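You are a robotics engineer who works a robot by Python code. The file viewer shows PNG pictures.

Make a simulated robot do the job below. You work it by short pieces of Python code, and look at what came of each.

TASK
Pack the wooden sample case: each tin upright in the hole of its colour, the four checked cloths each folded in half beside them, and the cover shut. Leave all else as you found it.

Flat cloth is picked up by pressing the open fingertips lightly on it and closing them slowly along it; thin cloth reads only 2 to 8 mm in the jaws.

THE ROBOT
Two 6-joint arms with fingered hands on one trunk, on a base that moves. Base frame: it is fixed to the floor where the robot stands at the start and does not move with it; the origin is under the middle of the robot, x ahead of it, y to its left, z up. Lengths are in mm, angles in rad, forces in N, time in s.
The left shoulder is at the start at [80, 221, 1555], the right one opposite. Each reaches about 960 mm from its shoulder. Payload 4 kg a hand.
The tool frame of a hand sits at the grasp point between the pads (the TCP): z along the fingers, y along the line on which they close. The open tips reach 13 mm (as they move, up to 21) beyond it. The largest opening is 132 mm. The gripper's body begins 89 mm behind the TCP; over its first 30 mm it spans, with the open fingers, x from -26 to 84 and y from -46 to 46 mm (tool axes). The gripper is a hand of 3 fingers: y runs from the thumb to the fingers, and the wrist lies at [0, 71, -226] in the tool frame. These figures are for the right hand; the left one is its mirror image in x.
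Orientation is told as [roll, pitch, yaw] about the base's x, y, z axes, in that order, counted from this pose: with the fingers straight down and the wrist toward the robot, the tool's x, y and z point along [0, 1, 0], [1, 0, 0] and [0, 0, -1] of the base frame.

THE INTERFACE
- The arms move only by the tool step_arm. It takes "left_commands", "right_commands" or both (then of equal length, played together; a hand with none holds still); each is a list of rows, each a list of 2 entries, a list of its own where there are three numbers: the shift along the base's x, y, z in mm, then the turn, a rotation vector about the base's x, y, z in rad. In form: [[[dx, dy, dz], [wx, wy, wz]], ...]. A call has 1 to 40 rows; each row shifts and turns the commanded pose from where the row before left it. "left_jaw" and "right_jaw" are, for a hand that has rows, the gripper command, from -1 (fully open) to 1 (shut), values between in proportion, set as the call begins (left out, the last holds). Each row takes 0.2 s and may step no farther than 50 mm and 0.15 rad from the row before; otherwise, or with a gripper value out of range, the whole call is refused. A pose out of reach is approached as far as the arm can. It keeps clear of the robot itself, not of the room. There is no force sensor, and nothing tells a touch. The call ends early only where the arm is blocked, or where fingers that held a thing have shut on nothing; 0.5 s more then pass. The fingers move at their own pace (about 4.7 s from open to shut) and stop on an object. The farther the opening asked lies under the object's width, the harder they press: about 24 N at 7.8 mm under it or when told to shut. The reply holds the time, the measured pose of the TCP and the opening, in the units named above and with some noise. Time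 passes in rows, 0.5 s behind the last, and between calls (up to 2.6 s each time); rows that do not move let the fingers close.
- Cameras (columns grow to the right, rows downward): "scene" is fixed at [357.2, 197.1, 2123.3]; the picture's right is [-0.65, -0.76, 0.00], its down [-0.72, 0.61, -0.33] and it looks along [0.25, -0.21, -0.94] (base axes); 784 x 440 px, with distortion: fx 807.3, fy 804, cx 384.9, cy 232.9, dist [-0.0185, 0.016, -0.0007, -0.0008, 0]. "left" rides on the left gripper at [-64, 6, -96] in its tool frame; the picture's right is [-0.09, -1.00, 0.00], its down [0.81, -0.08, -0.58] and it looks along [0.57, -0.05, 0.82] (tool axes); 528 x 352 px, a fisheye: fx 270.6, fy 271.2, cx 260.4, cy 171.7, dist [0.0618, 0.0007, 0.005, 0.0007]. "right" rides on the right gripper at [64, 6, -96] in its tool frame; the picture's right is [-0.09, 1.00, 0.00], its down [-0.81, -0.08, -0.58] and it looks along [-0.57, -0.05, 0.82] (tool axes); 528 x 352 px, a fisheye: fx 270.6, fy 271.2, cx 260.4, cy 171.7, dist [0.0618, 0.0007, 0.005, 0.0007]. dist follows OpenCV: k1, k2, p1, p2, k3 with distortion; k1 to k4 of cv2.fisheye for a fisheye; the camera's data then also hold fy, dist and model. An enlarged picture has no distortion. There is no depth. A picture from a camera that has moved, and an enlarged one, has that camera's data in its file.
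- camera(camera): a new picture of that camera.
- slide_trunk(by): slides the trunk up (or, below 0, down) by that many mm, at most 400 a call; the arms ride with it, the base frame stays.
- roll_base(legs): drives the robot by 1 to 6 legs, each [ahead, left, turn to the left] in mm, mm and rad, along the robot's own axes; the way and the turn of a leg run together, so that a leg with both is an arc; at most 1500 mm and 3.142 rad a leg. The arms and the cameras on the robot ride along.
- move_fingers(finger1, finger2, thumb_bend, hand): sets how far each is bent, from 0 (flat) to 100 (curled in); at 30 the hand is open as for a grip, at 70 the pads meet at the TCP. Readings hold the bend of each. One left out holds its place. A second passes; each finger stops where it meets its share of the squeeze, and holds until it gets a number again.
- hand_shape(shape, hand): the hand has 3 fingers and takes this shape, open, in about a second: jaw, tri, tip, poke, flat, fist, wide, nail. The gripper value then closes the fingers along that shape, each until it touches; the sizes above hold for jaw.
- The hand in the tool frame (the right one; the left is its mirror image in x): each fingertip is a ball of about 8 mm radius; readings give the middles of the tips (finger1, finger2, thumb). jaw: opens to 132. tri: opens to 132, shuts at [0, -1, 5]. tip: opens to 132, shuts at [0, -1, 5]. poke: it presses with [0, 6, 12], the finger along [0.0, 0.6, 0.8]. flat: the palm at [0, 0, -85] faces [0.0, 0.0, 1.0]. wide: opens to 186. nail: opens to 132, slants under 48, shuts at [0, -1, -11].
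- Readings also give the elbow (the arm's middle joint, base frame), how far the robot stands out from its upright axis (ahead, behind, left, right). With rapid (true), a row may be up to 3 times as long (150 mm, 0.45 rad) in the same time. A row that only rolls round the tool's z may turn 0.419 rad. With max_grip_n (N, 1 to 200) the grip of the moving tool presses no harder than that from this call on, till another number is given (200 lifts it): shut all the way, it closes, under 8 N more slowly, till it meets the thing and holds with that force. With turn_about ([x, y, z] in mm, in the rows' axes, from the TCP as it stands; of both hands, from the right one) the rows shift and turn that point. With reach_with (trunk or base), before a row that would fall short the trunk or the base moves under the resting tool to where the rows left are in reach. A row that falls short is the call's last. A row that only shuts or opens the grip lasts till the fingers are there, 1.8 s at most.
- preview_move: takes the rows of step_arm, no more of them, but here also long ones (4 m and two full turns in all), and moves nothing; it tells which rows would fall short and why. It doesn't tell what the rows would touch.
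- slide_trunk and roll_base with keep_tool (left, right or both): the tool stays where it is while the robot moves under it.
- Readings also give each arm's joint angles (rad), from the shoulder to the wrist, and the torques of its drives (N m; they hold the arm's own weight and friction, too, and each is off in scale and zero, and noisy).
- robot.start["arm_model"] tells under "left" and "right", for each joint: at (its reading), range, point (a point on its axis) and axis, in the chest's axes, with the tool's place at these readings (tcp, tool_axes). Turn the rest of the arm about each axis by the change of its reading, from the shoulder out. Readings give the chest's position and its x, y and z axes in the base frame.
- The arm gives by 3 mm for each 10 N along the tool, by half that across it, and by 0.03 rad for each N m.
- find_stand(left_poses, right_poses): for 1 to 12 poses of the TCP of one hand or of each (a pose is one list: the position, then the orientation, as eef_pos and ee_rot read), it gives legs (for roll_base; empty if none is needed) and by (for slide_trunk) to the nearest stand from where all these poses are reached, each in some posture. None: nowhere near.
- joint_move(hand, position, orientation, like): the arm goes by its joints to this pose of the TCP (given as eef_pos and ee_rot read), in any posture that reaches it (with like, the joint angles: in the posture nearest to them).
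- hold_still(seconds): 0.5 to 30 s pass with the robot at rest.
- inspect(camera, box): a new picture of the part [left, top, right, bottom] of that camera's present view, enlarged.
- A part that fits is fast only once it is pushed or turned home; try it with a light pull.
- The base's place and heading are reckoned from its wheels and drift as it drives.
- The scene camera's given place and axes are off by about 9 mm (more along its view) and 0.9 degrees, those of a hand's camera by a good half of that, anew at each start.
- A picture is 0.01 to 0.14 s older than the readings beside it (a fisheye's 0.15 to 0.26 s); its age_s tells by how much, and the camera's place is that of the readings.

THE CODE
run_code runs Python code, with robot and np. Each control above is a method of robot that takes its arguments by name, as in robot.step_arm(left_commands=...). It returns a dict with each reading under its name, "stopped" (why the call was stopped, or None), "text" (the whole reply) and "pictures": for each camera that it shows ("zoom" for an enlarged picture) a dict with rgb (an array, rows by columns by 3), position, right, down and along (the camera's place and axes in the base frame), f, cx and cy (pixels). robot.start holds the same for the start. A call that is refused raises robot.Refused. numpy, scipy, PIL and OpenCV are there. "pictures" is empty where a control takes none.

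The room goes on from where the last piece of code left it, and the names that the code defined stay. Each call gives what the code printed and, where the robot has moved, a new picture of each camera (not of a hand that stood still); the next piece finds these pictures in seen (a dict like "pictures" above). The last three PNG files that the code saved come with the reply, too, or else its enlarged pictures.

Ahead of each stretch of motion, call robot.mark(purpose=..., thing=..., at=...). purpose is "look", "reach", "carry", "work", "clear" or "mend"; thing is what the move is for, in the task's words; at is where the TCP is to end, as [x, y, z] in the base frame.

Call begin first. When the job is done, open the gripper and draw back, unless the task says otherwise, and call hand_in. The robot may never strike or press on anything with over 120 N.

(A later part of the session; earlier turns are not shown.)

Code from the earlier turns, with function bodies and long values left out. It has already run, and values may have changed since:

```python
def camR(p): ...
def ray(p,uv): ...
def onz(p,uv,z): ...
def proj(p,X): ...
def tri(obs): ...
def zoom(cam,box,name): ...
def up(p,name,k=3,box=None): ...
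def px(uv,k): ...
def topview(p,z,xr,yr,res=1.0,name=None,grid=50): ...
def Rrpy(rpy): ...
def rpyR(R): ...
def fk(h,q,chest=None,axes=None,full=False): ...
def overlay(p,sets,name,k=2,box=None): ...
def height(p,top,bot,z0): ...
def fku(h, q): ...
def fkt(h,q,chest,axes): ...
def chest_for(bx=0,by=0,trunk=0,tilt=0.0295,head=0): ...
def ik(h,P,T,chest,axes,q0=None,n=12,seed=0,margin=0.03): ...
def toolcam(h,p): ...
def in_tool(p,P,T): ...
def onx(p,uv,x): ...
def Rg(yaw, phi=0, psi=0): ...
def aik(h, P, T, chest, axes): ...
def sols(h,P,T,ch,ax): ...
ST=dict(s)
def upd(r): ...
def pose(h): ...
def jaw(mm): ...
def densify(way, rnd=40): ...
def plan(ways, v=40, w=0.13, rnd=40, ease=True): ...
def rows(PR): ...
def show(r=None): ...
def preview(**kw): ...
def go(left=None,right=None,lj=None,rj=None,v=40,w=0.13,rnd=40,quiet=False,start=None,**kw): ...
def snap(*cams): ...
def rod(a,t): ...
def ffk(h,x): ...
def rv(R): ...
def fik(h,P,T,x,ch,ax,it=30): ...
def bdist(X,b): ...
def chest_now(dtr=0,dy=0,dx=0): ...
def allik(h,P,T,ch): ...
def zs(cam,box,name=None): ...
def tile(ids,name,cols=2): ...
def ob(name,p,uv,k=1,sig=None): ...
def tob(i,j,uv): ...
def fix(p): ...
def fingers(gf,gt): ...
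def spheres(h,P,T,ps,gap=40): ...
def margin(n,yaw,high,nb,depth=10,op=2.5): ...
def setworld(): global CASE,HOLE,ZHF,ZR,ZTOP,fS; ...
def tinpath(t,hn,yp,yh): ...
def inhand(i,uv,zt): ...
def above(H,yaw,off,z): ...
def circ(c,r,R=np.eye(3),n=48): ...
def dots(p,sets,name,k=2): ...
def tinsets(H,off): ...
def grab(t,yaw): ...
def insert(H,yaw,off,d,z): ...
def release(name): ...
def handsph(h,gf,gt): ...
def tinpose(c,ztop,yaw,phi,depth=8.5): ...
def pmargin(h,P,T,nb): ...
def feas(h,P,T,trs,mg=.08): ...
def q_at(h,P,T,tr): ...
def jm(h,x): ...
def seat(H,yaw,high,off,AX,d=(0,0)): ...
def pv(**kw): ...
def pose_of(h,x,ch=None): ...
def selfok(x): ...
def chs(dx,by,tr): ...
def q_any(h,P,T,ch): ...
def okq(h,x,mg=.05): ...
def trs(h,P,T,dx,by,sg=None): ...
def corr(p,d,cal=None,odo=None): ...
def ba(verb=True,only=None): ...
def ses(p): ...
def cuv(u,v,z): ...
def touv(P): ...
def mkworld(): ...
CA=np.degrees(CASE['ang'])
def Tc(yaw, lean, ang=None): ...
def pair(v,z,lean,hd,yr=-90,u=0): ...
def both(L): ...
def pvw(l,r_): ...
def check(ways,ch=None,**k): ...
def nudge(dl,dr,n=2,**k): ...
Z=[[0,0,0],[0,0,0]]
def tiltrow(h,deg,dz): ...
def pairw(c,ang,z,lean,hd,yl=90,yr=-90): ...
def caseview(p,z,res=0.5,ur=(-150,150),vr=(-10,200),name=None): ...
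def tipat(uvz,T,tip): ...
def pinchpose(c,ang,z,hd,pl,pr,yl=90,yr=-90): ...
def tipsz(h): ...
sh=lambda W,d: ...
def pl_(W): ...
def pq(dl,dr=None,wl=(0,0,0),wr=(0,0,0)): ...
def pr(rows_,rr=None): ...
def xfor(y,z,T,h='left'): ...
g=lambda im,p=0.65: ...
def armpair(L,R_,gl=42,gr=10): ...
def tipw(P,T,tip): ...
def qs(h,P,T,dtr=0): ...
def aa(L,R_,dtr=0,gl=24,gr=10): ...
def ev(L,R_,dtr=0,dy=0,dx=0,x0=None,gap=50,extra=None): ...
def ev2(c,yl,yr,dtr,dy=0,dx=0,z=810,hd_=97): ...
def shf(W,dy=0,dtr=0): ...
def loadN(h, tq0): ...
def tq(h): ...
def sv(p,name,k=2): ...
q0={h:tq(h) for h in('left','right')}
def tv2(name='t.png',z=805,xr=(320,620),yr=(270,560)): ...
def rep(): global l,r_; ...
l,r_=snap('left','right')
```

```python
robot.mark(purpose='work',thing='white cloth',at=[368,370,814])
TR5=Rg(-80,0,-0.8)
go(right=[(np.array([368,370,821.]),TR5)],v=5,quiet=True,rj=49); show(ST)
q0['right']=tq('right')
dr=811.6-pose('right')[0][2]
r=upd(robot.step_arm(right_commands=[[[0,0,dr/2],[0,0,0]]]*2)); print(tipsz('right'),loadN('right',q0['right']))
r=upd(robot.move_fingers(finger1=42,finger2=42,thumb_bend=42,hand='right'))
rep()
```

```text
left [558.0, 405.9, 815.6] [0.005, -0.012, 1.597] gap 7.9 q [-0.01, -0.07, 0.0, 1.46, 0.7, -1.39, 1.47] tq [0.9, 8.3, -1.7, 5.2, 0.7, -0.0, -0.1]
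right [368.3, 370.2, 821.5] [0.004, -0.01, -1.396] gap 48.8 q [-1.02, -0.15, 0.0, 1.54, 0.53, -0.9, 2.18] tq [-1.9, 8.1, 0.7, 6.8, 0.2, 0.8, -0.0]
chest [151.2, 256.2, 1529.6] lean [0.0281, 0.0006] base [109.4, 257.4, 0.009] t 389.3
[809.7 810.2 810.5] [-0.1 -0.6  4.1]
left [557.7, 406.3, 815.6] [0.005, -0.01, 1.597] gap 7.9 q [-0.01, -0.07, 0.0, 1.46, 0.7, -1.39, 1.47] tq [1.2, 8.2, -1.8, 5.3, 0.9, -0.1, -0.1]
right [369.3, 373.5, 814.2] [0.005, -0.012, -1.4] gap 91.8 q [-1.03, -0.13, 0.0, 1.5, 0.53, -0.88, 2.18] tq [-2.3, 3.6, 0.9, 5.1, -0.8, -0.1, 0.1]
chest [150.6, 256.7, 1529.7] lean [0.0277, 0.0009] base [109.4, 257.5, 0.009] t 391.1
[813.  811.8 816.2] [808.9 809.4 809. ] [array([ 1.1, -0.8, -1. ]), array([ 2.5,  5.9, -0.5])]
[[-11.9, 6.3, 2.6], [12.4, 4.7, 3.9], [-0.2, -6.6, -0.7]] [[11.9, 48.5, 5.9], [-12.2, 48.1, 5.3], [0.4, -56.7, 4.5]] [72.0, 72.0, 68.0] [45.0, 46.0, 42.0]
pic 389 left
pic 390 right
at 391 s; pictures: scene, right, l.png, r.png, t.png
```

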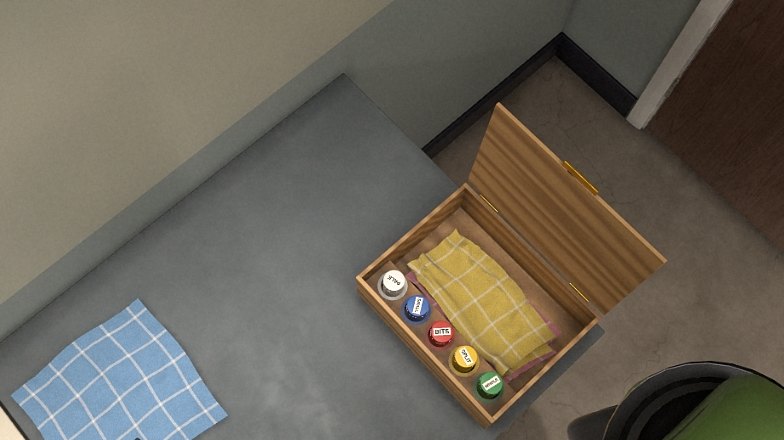

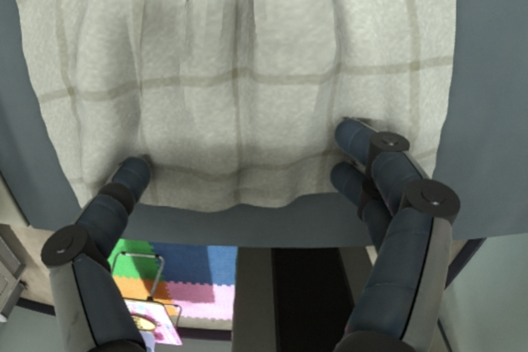

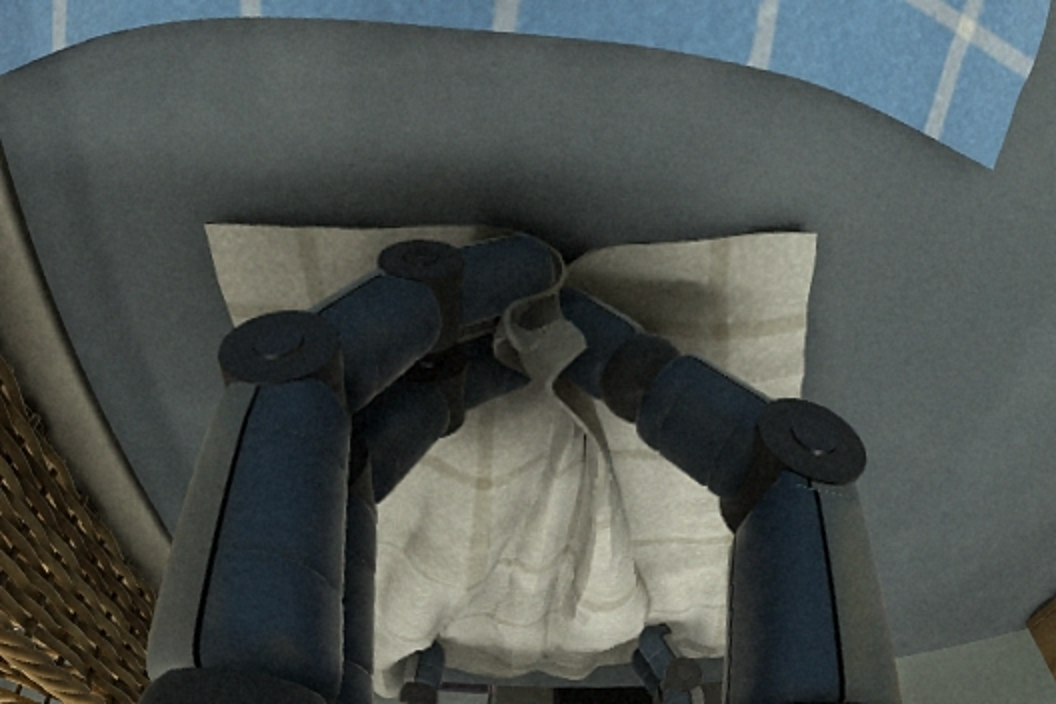

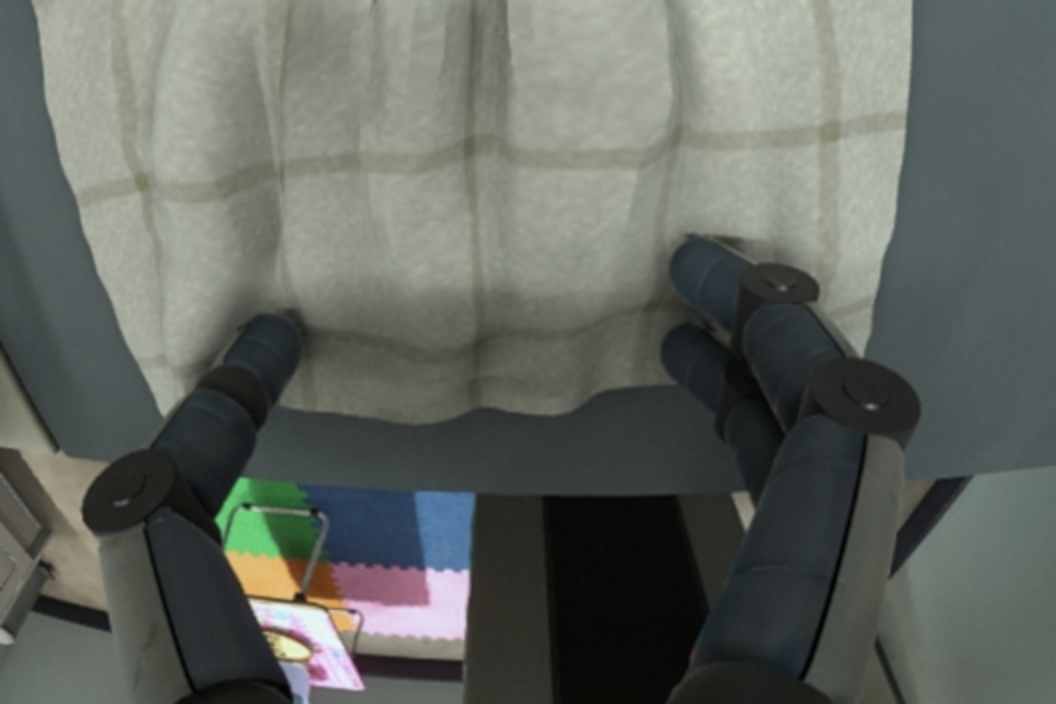

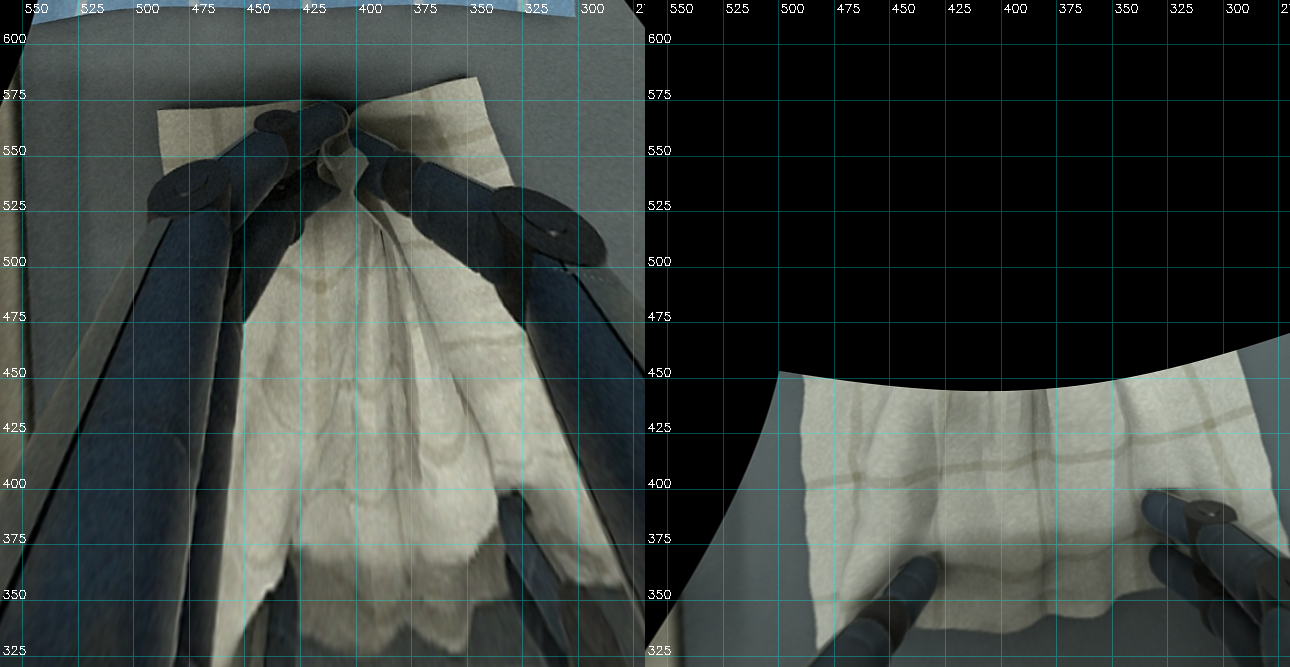

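```python
r=upd(robot.step_arm(right_commands=[Z]*1,right_jaw=jaw(48)))
rep()
zr=zs('right',[170,80,370,250],'r2.png')
```

```text
left [557.6, 405.9, 815.8] [0.005, -0.012, 1.597] gap 7.9 q [-0.01, -0.07, 0.0, 1.46, 0.7, -1.39, 1.47] tq [1.3, 8.3, -1.3, 5.2, 0.8, -0.0, -0.2]
right [368.4, 370.2, 812.7] [0.002, -0.012, -1.396] gap 26.3 q [-1.02, -0.14, 0.0, 1.5, 0.54, -0.88, 2.17] tq [-3.0, 6.5, 0.1, 6.4, 0.1, 0.8, 0.2]
chest [150.9, 256.1, 1529.6] lean [0.0279, 0.0005] base [109.4, 257.4, 0.009] t 393.5
[813.2 812.  816.4] [809.9 809.4 811.8] [array([ 0.7, -1. , -0.3]), array([ 2.7,  0.9, -0.4])]
[[-11.9, 6.3, 2.6], [12.4, 4.7, 3.9], [-0.2, -6.6, -0.7]] [[12.3, 13.1, 3.0], [-11.9, 22.3, 3.5], [0.1, -14.1, 0.7]] [72.0, 72.0, 68.0] [68.0, 62.0, 64.0]
pic 391 left
pic 392 right
zoom 393 right [170, 80, 370, 250] (528, 528, 3) 664.4
at 394 s; pictures: scene, right, r.png, t.png, r2.png
```

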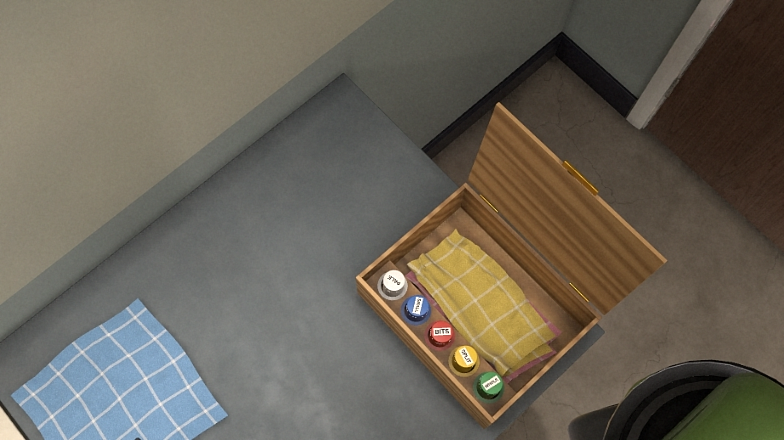

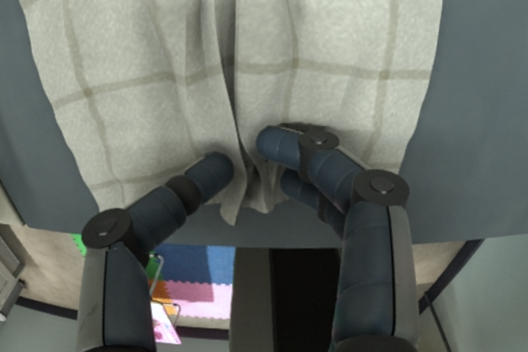

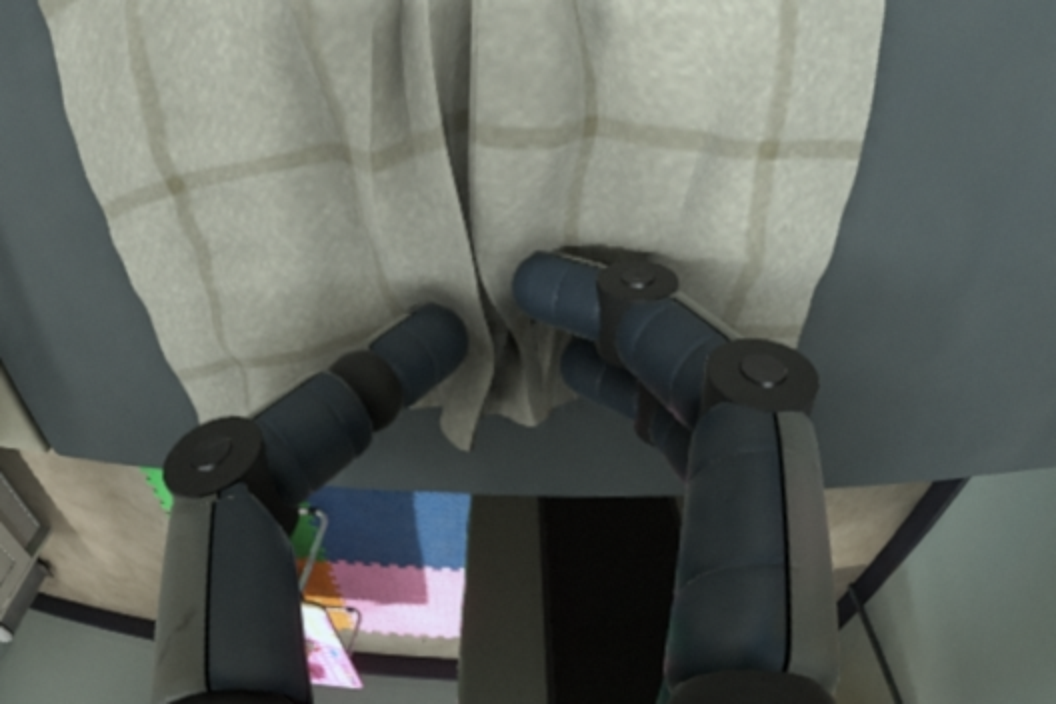

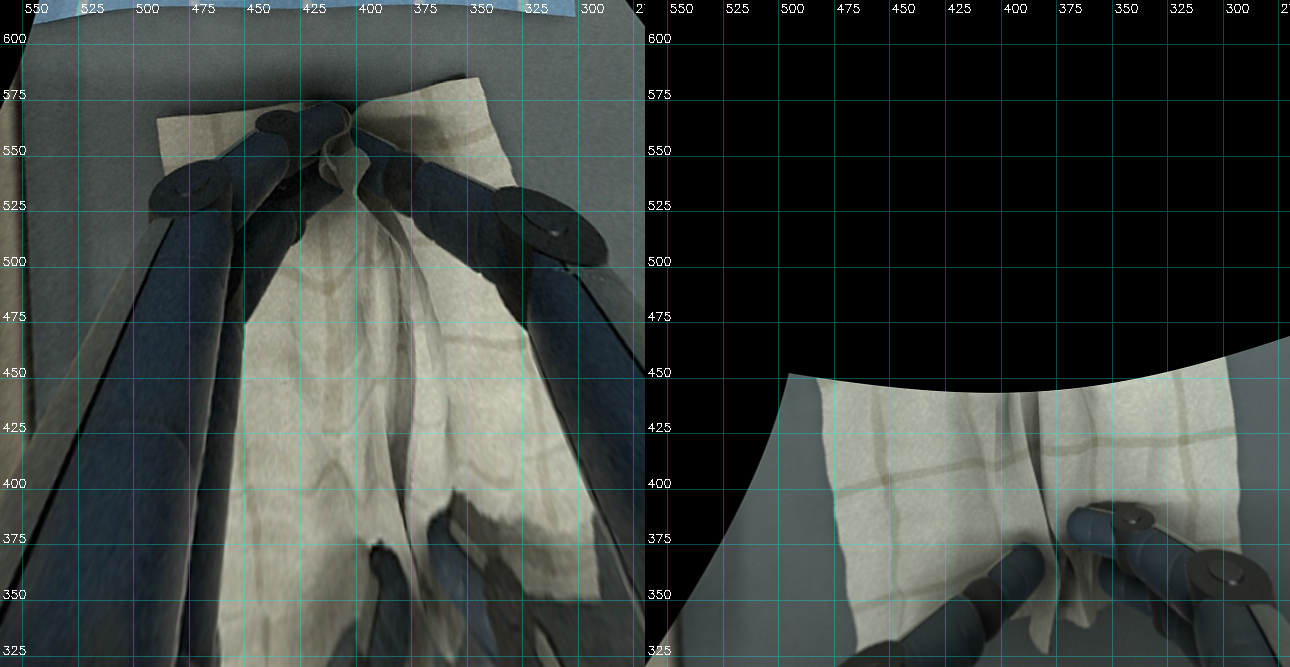

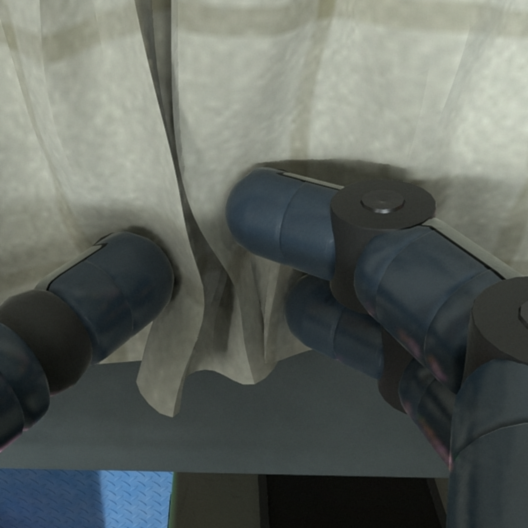

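```python
r=upd(robot.step_arm(right_commands=[[[0,0,5],[0,0,0]]]+[[[0,-2,8],[0,0,0]]]*2)); show(r)
r=upd(robot.step_arm(right_commands=[Z]*1,right_jaw=jaw(40)))
rep()
zr=zs('right',[170,80,370,250],'r2.png')
```

```text
left [557.7, 406.0, 815.7] [0.005, -0.012, 1.597] gap 7.9 q [-0.01, -0.07, 0.0, 1.46, 0.7, -1.39, 1.47] tq [0.7, 8.3, -1.5, 5.0, 0.8, -0.1, 0.0]
right [368.4, 366.6, 832.4] [0.002, -0.009, -1.398] gap 48.1 q [-1.02, -0.17, 0.0, 1.59, 0.52, -0.93, 2.2] tq [-3.0, 7.6, -0.1, 7.9, 0.0, 0.5, 0.1]
chest [151.2, 256.2, 1529.6] lean [0.0281, 0.0006] base [109.4, 257.4, 0.009] t 394.9
left [557.8, 405.9, 815.7] [0.005, -0.012, 1.597] gap 7.9 q [-0.01, -0.07, 0.0, 1.46, 0.7, -1.39, 1.47] tq [0.9, 8.4, -1.4, 5.1, 0.8, -0.1, -0.2]
right [368.1, 366.1, 832.6] [0.004, -0.011, -1.398] gap 40.0 q [-1.02, -0.17, 0.0, 1.59, 0.52, -0.93, 2.2] tq [-2.9, 8.6, -0.4, 7.7, -0.0, 0.6, 0.1]
chest [151.2, 256.1, 1529.6] lean [0.028, 0.0005] base [109.4, 257.3, 0.009] t 395.9
[813.1 811.9 816.3] [828.  828.3 828.7] [array([ 0.4, -0.2,  0.3]), array([ 1.7, -0. , -3. ])]
[[-11.9, 6.3, 2.6], [12.4, 4.7, 3.9], [-0.2, -6.6, -0.7]] [[11.5, 27.0, 4.9], [-12.3, 28.4, 4.6], [-0.6, -29.6, 3.6]] [72.0, 72.0, 68.0] [58.0, 58.0, 58.0]
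pic 394 left
pic 395 right
zoom 396 right [170, 80, 370, 250] (528, 528, 3) 664.4
at 396 s; pictures: scene, right, r.png, t.png, r2.png
```

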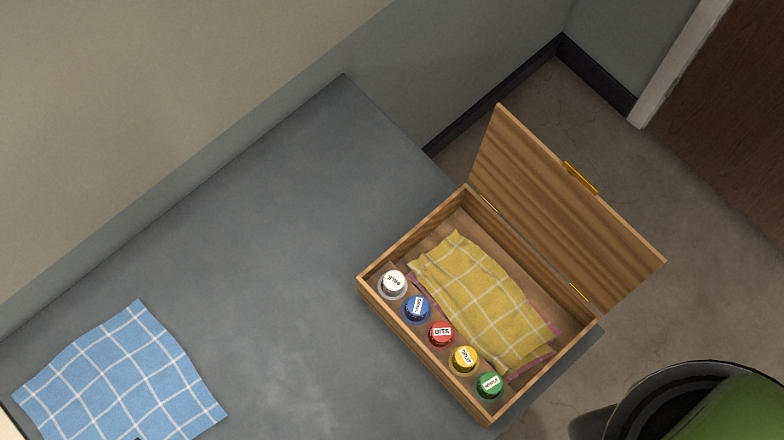

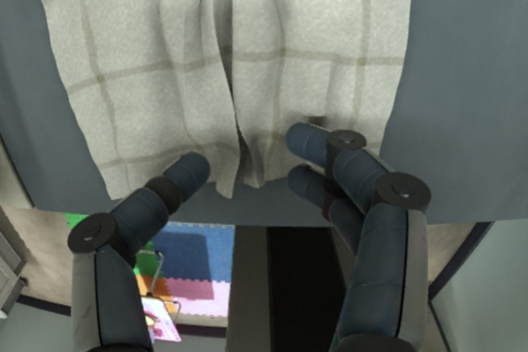

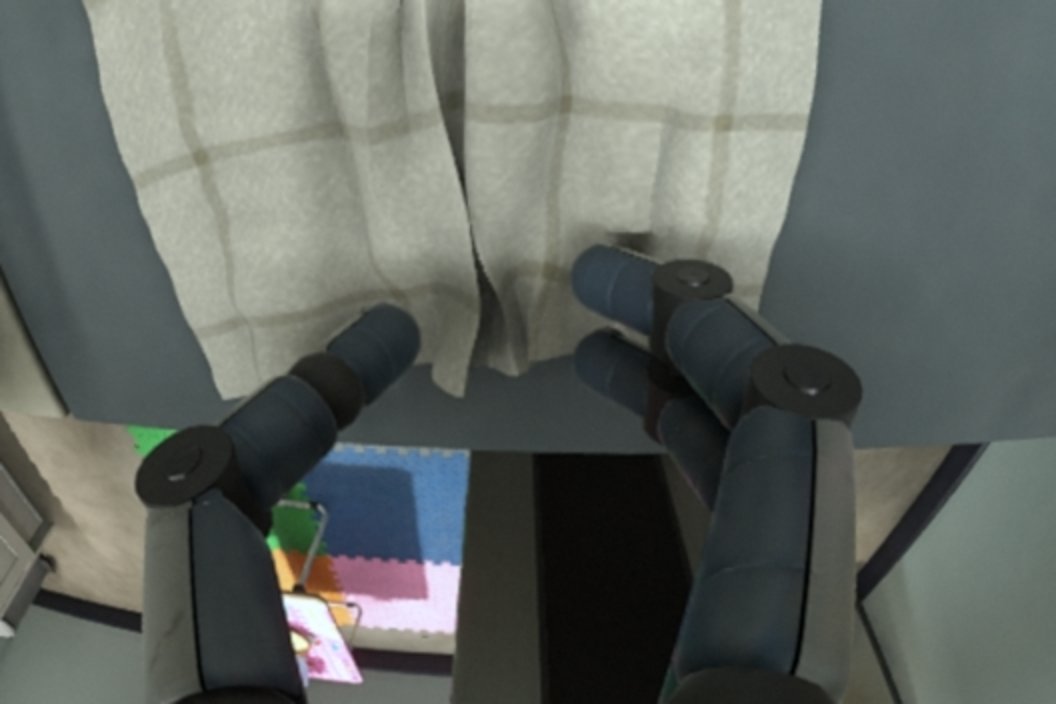

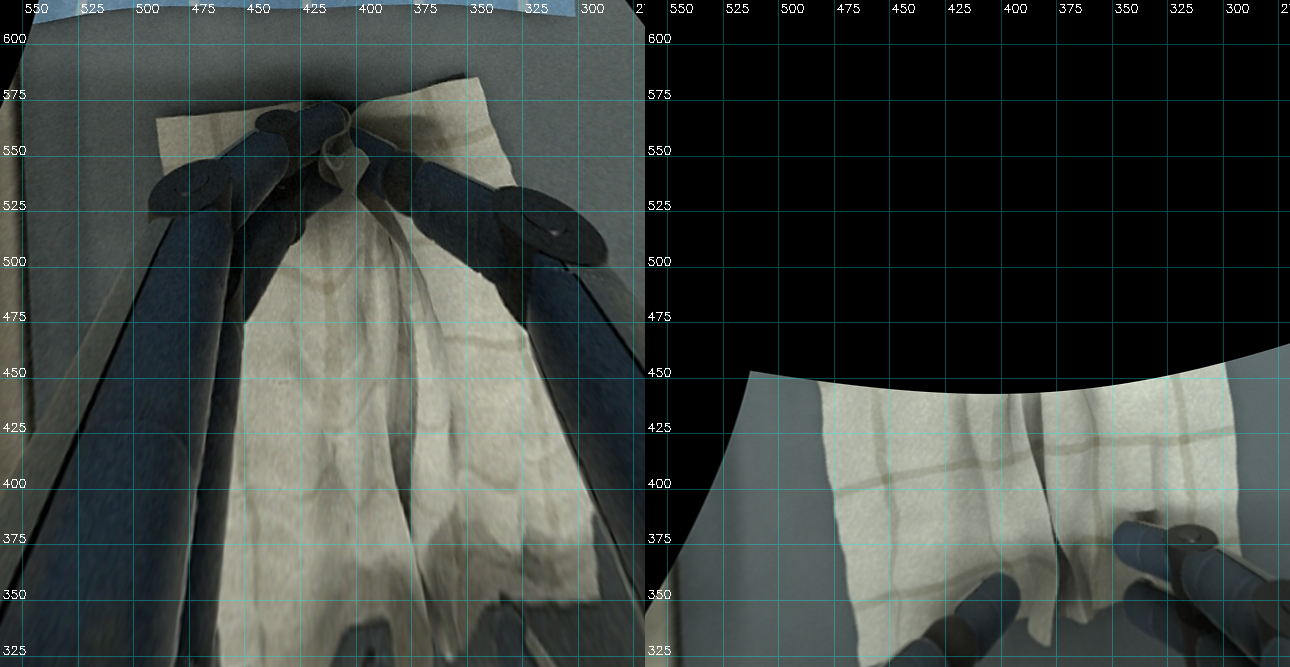

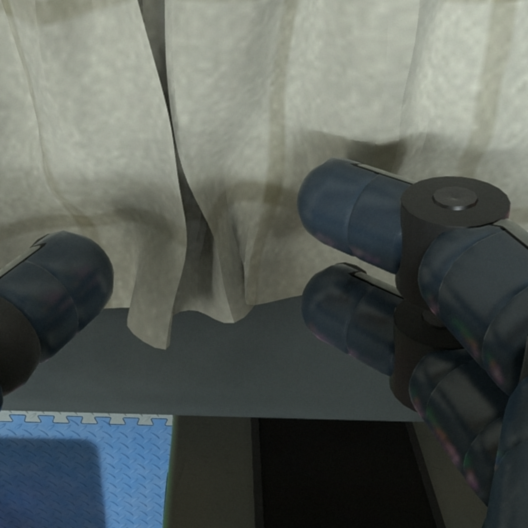

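```python
robot.mark(purpose='work',thing='white cloth',at=[368,366,813])
TR6=Rg(-80,0,-0.6)
go(right=[(np.array([368,366,821.]),TR6)],v=5,quiet=True,rj=44); show(ST)
q0['right']=tq('right')
dr=810.4-pose('right')[0][2]
r=upd(robot.step_arm(right_commands=[[[0,0,dr/2],[0,0,0]]]*2)); print(tipsz('right'),loadN('right',q0['right']),ST['right_fingertips'],pose('right')[0])
z1=zs('right',[170,80,370,250],'r1.png')
r=upd(robot.step_arm(right_commands=[Z]*2,right_jaw=1))
show(r); print(tipsz('right'),loadN('right',q0['right']),ST['right_fingertips'])
l,r_=snap('left','right'); tv2()
zr=zs('right',[170,80,370,250],'r2.png')
```

```text
left [557.8, 405.9, 815.7] [0.005, -0.012, 1.597] gap 7.9 q [-0.01, -0.07, 0.0, 1.46, 0.7, -1.39, 1.47] tq [1.3, 8.0, -1.6, 5.2, 0.8, -0.0, -0.0]
right [368.5, 366.0, 821.2] [0.002, -0.011, -1.398] gap 44.3 q [-1.02, -0.16, 0.0, 1.55, 0.54, -0.9, 2.18] tq [-2.8, 8.6, 1.1, 7.0, 0.0, 0.9, 0.1]
chest [151.2, 256.1, 1529.6] lean [0.028, 0.0005] base [109.4, 257.4, 0.009] t 397.0
[809.4 808.8 810.2] [-1.   0.4  8.3] [[12.0, 29.7, 5.3], [-11.6, 29.9, 5.8], [-0.7, -30.6, 3.9]] [368.6 366.6 814.4]
zoom 397 right [170, 80, 370, 250] (528, 528, 3) 664.4
left [557.7, 405.5, 815.8] [0.005, -0.012, 1.597] gap 7.9 q [-0.01, -0.07, 0.0, 1.46, 0.7, -1.39, 1.47] tq [1.2, 9.1, -1.6, 5.0, 0.7, -0.1, -0.1]
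right [369.3, 365.6, 812.8] [0.003, -0.014, -1.396] gap 10.3 q [-1.02, -0.15, 0.0, 1.51, 0.54, -0.88, 2.16] tq [-3.4, 6.7, 0.4, 4.1, 0.3, 0.5, 0.4]
chest [151.1, 255.3, 1529.7] lean [0.0279, 0.0001] base [109.4, 257.3, 0.009] t 402.8
[808.9 809.9 816.3] [ 0.9 -2.4  8.7] [[12.1, 20.6, 4.2], [-11.9, 22.4, 3.2], [0.6, 9.6, -3.4]]
pic 398 left
pic 399 right
zoom 400 right [170, 80, 370, 250] (528, 528, 3) 664.4
at 403 s; pictures: scene, right, r1.png, t.png, r2.png
```

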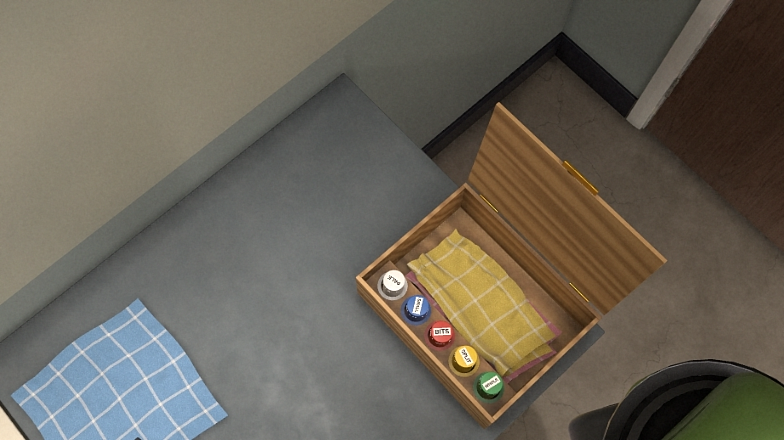

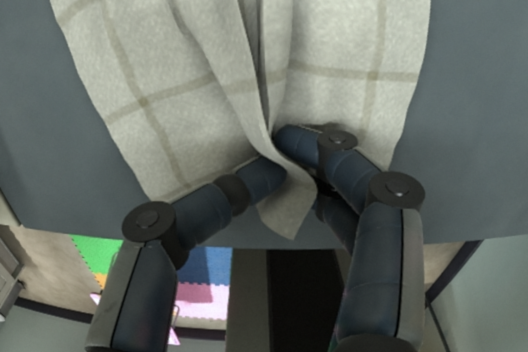

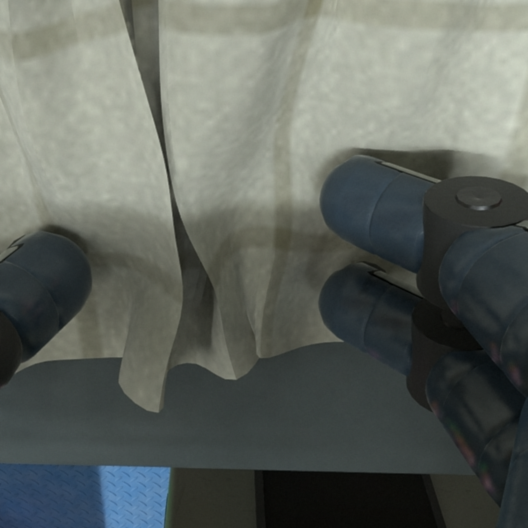

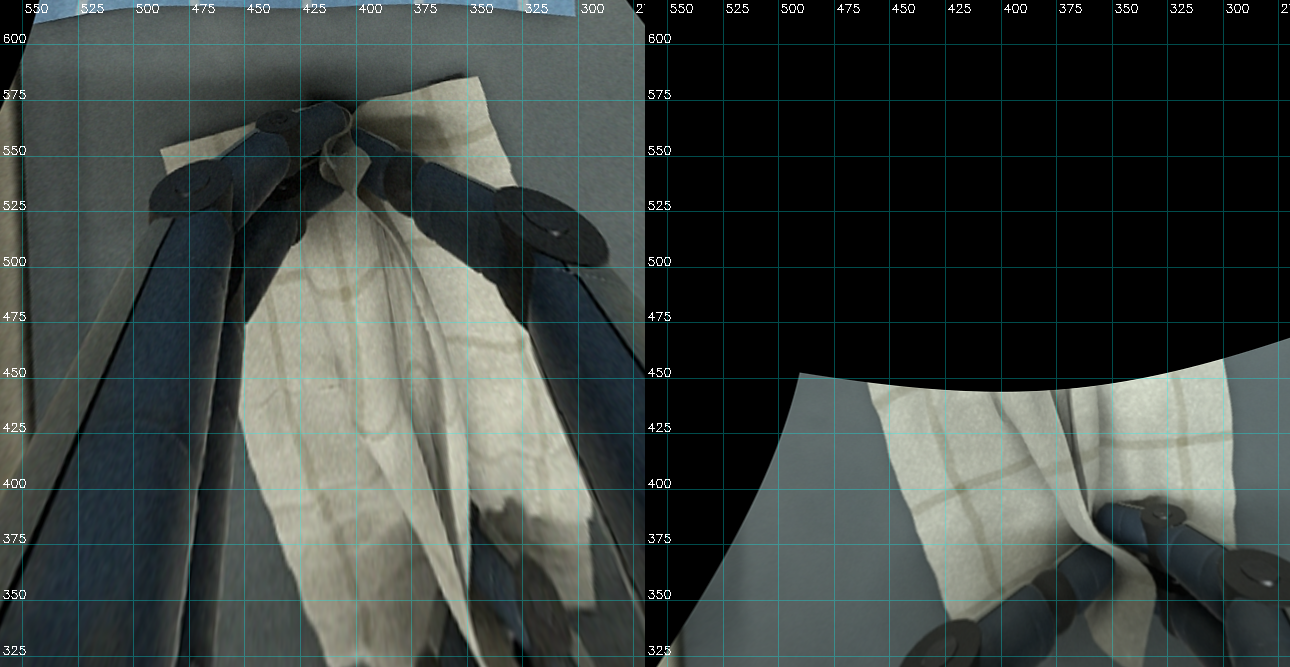

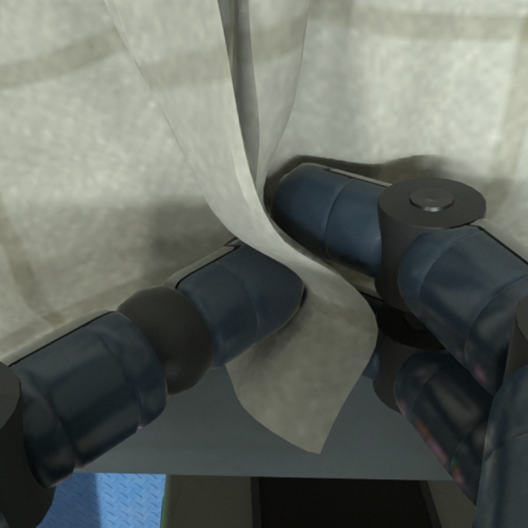

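```python
robot.mark(purpose='carry',thing='white cloth',at=[558,400,850])
Lr=[[[0,-1.5,5.6],[0,0,0]]]*6; Rr=[[[0,2,6.5],[0,0,0]]]*6
r=upd(robot.step_arm(left_commands=Lr,right_commands=Rr))
rep()
zr=zs('right',[150,60,390,260],'r2.png')
```

```text
left [557.7, 396.7, 849.3] [0.005, -0.012, 1.597] gap 7.9 q [-0.04, -0.09, 0.0, 1.58, 0.69, -1.45, 1.55] tq [0.7, 7.6, -1.8, 5.9, 0.8, 0.0, -0.1]
right [368.5, 378.4, 849.1] [0.002, -0.01, -1.394] gap 8.8 q [-1.04, -0.15, 0.0, 1.62, 0.5, -0.96, 2.25] tq [-2.5, 9.4, -0.9, 6.4, 0.1, 0.6, 0.2]
chest [151.3, 256.1, 1529.6] lean [0.0281, 0.0006] base [109.4, 257.3, 0.009] t 404.8
[846.7 845.5 849.9] [845.1 845.1 851.4] [array([ 2.8, -0.6, -3. ]), array([-1.2, -2. ,  2.8])]
[[-11.9, 6.3, 2.6], [12.4, 4.7, 3.9], [-0.2, -6.6, -0.7]] [[12.1, 20.6, 4.2], [-11.9, 21.5, 4.2], [0.0, 10.1, -2.2]] [72.0, 72.0, 68.0] [62.0, 63.0, 71.0]
pic 401 left
pic 402 right
zoom 403 right [150, 60, 390, 260] (528, 528, 3) 534.8
at 405 s; pictures: scene, right, left, r.png, t.png, r2.png
```

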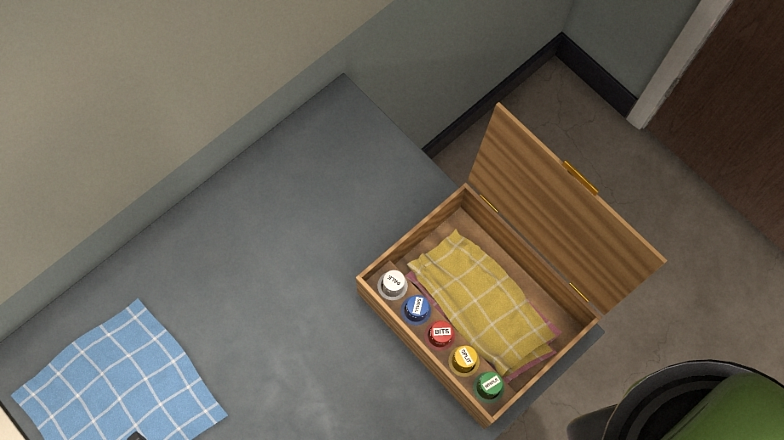

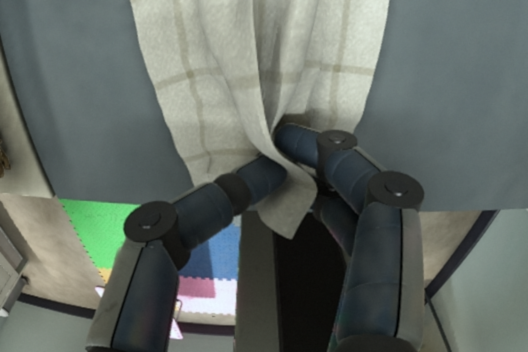

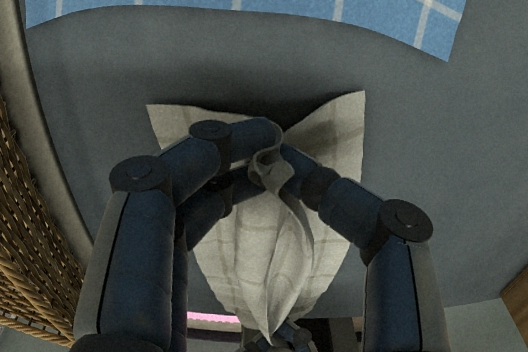

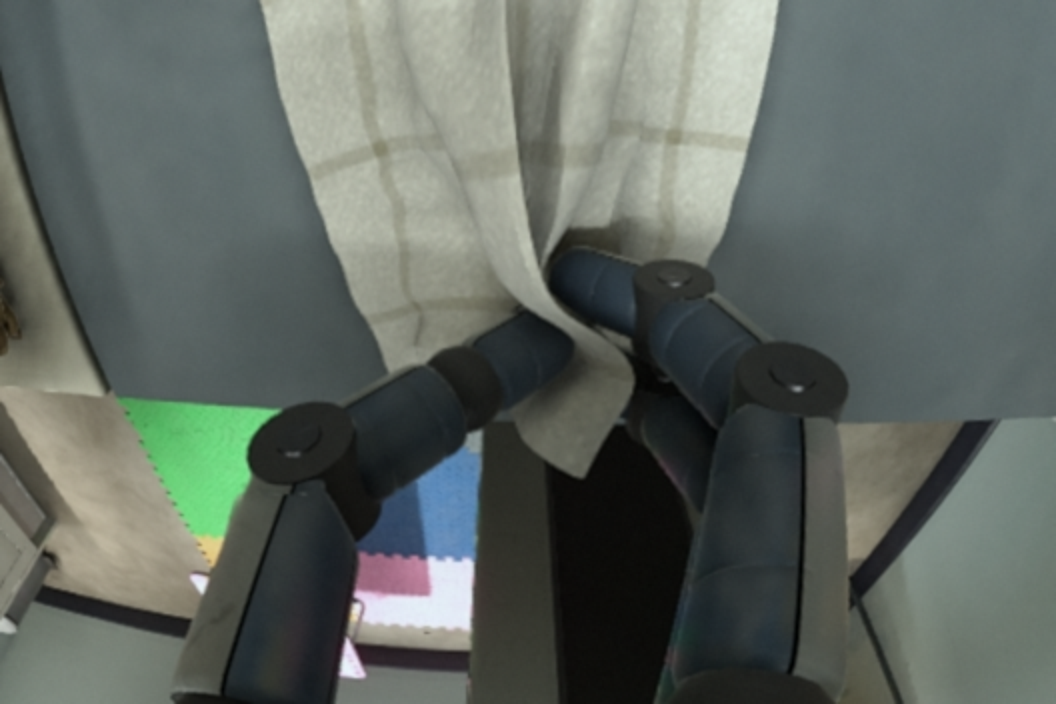

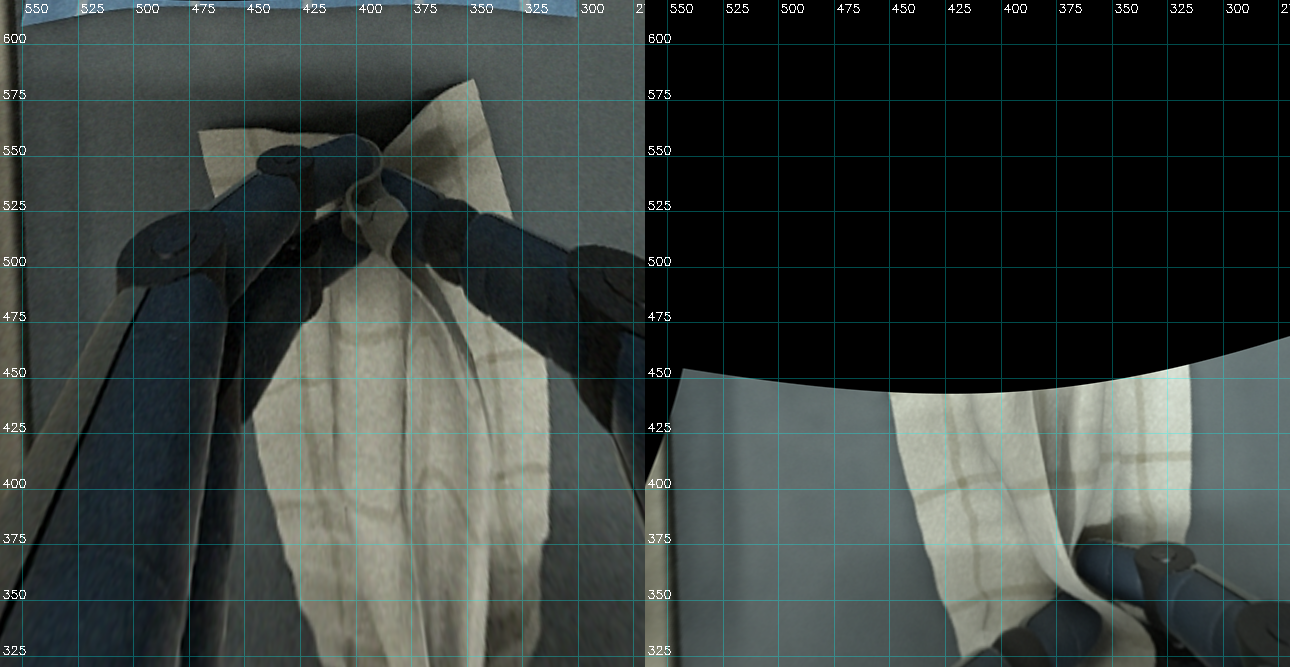

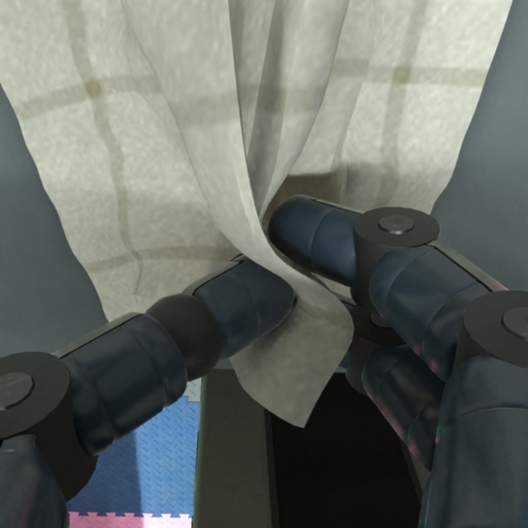

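```python
print(CA)
hd=96
def sh(pr,dl=0,dr=12,ang=None):
    a=np.radians(CA if ang is None else ang); e=np.array([-np.sin(a),np.cos(a),0]); return (pr[0][0]+e*dl,pr[0][1]),(pr[1][0]+e*dr,pr[1][1])
W=[sh(pairw((464,370),7,890,0,hd),ang=7),sh(pairw((464,335),5,945,0,hd),ang=5),sh(pairw((466,300),3,985,0,hd),ang=3)]
L,R_=both(W)
print(pvw(L,R_))
for a,b in W: print(ev(a,b,gap=10), aa(a,b))
```

```text
2.3740661453026743
every row is in reach
 l [-0.08, -0.13, 1.73, 0.69, -1.45, 1.73] e0 elb[209, 478, 1151] {} r [-1.04, -0.2, 1.78, 0.45, -1.04, 2.36] e0 elb[204, 4, 1153] {} aa 56 (56, (6, 13))
 l [-0.19, -0.11, 1.88, 0.66, -1.53, 1.89] e0 elb[216, 478, 1151] {} r [-0.99, -0.28, 2.01, 0.42, -1.17, 2.42] e0 elb[186, -20, 1158] {} aa 54 (54, (6, 13))
 l [-0.3, -0.06, 1.95, 0.64, -1.58, 2.01] e0 elb[234, 473, 1151] {} r [-0.93, -0.34, 2.18, 0.42, -1.28, 2.43] e0 elb[169, -37, 1163] {} aa 50 (50, (6, 15))
at 405 s; pictures: scene
```

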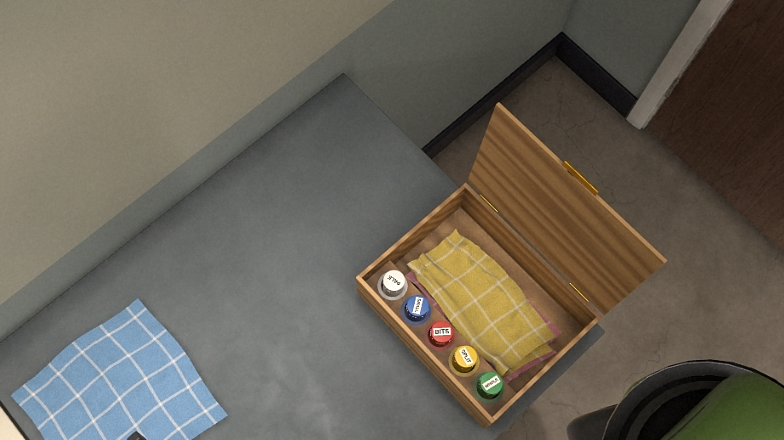

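```python
robot.mark(purpose='carry',thing='white cloth',at=[562,305,985])
go(left=L,right=R_,v=20,w=0.08)
l,r_=snap('left','right'); sv(l,'l.png'); sv(r_,'r.png')
```

```text
left [561.7, 304.7, 985.4] [0.004, 0.002, 1.623] gap 7.9 q [-0.3, -0.06, 0.0, 1.94, 0.64, -1.58, 2.02] tq [1.1, 9.2, -1.1, 5.5, 0.8, 0.3, -0.2]
right [368.8, 306.6, 984.9] [-0.007, -0.002, -1.52] gap 8.8 q [-0.92, -0.34, 0.0, 2.18, 0.43, -1.28, 2.44] tq [-3.2, 5.0, 0.6, 7.2, -0.0, 0.8, 0.0]
chest [151.1, 255.4, 1529.6] lean [0.028, 0.0001] base [109.4, 257.4, 0.009] t 407.9
 err left [-0.2 -0.3  0.4] [-0.002, 0.004, -0.0] rows 10
 err right [-0.7 -0.4 -0.1] [-0.002, 0.007, -0.002] rows 10
pic 404 left
pic 405 right
at 408 s; pictures: scene, right, left, l.png, r.png
```

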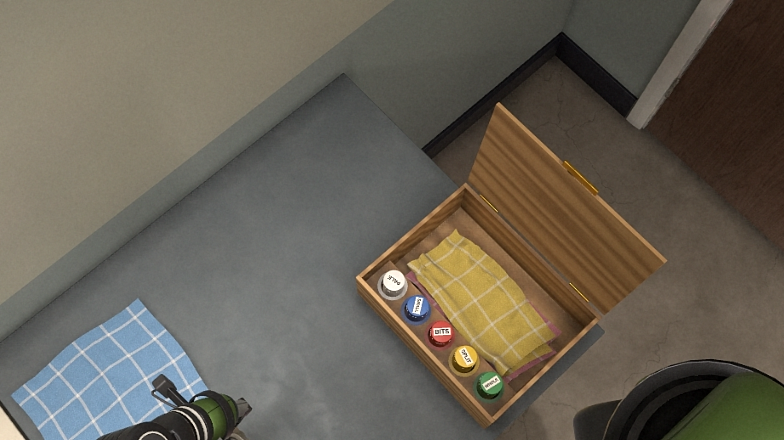

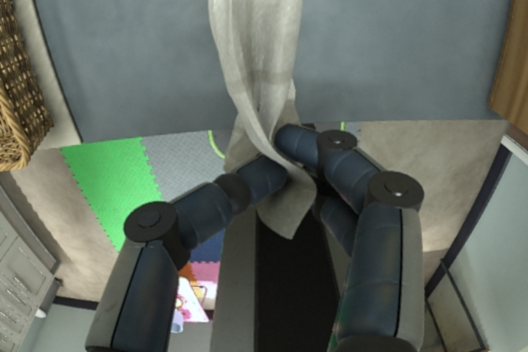

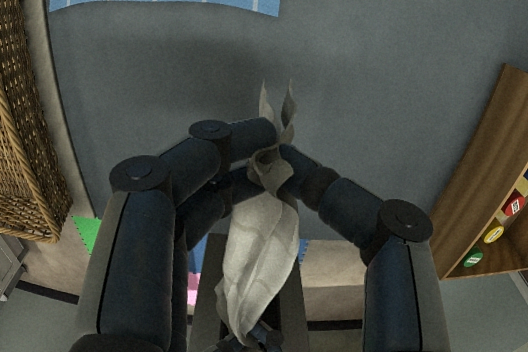

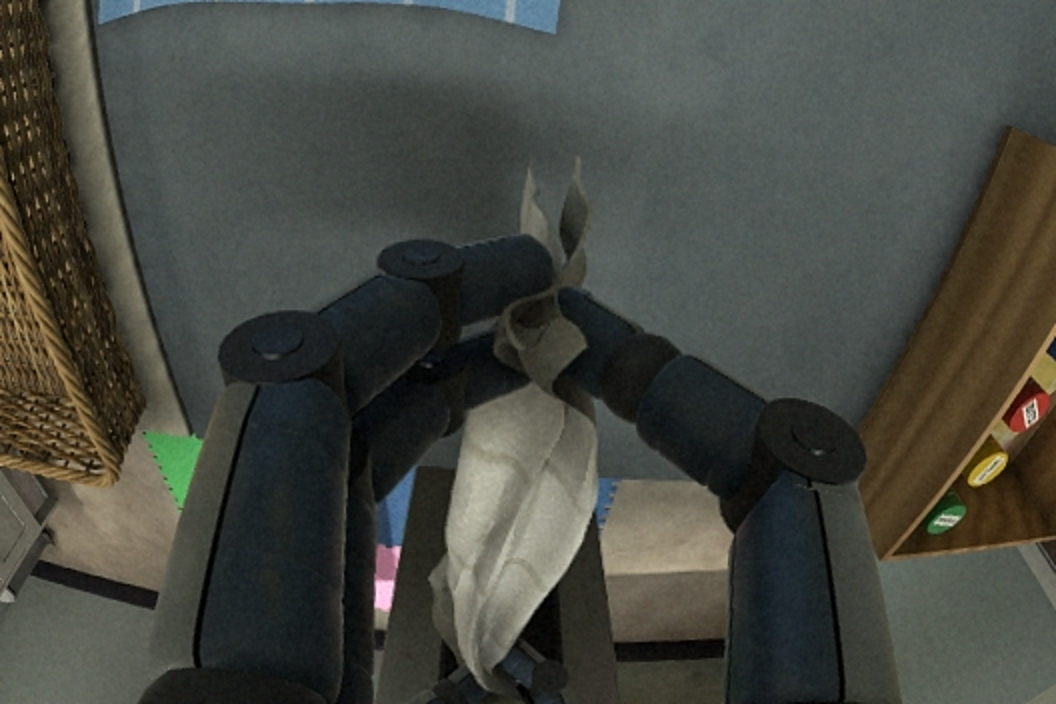

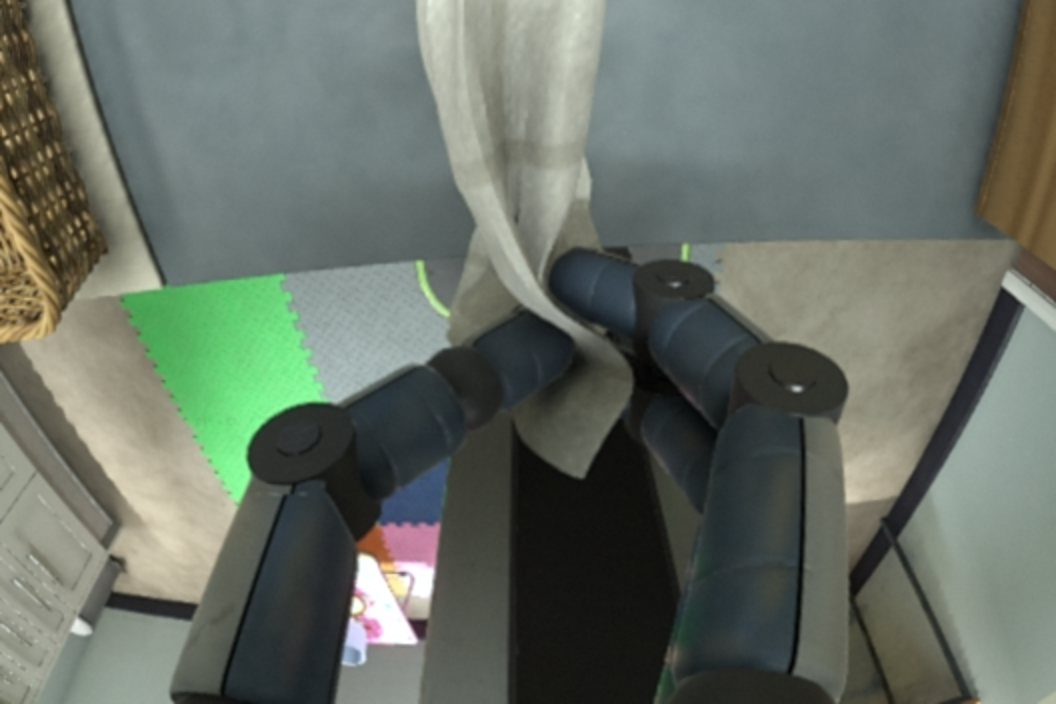

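```python
robot.mark(purpose='carry',thing='white cloth',at=[562,106,985])
r=upd(robot.roll_base(legs=[[-0.5,-198.5,0]])); show(r)
r=upd(robot.hold_still(seconds=0.5)); show(r)
s,l,r_=snap('scene','left','right'); sv(l,'l.png'); sv(r_,'r.png')
```

```text
left [560.8, 109.9, 984.7] [0.003, 0.004, 1.627] gap 7.9 q [-0.3, -0.06, 0.0, 1.94, 0.64, -1.58, 2.02] tq [0.3, 9.9, -1.4, 5.8, 0.7, 0.4, 0.0]
right [368.2, 112.2, 984.6] [-0.002, -0.002, -1.515] gap 8.8 q [-0.92, -0.34, 0.0, 2.18, 0.43, -1.28, 2.43] tq [-1.3, 4.0, 0.4, 7.5, 0.2, 0.6, 0.3]
chest [150.4, 61.7, 1529.6] lean [0.028, 0.0035] base [109.6, 60.3, 0.01] t 410.0
left [560.8, 108.9, 987.2] [0.004, 0.002, 1.625] gap 7.9 q [-0.29, -0.06, 0.0, 1.95, 0.65, -1.59, 2.02] tq [0.6, 9.4, -1.4, 5.5, 0.8, 0.2, -0.1]
right [369.7, 108.0, 987.0] [-0.002, 0.009, -1.513] gap 8.8 q [-0.91, -0.34, 0.0, 2.18, 0.44, -1.28, 2.42] tq [-2.5, 4.5, -0.8, 7.6, 0.2, 0.6, 0.1]
chest [150.4, 57.6, 1529.6] lean [0.028, 0.0008] base [109.6, 60.3, 0.011] t 410.8
pic 406 scene
pic 407 left
pic 408 right
at 411 s; pictures: scene, right, left, l.png, r.png
```

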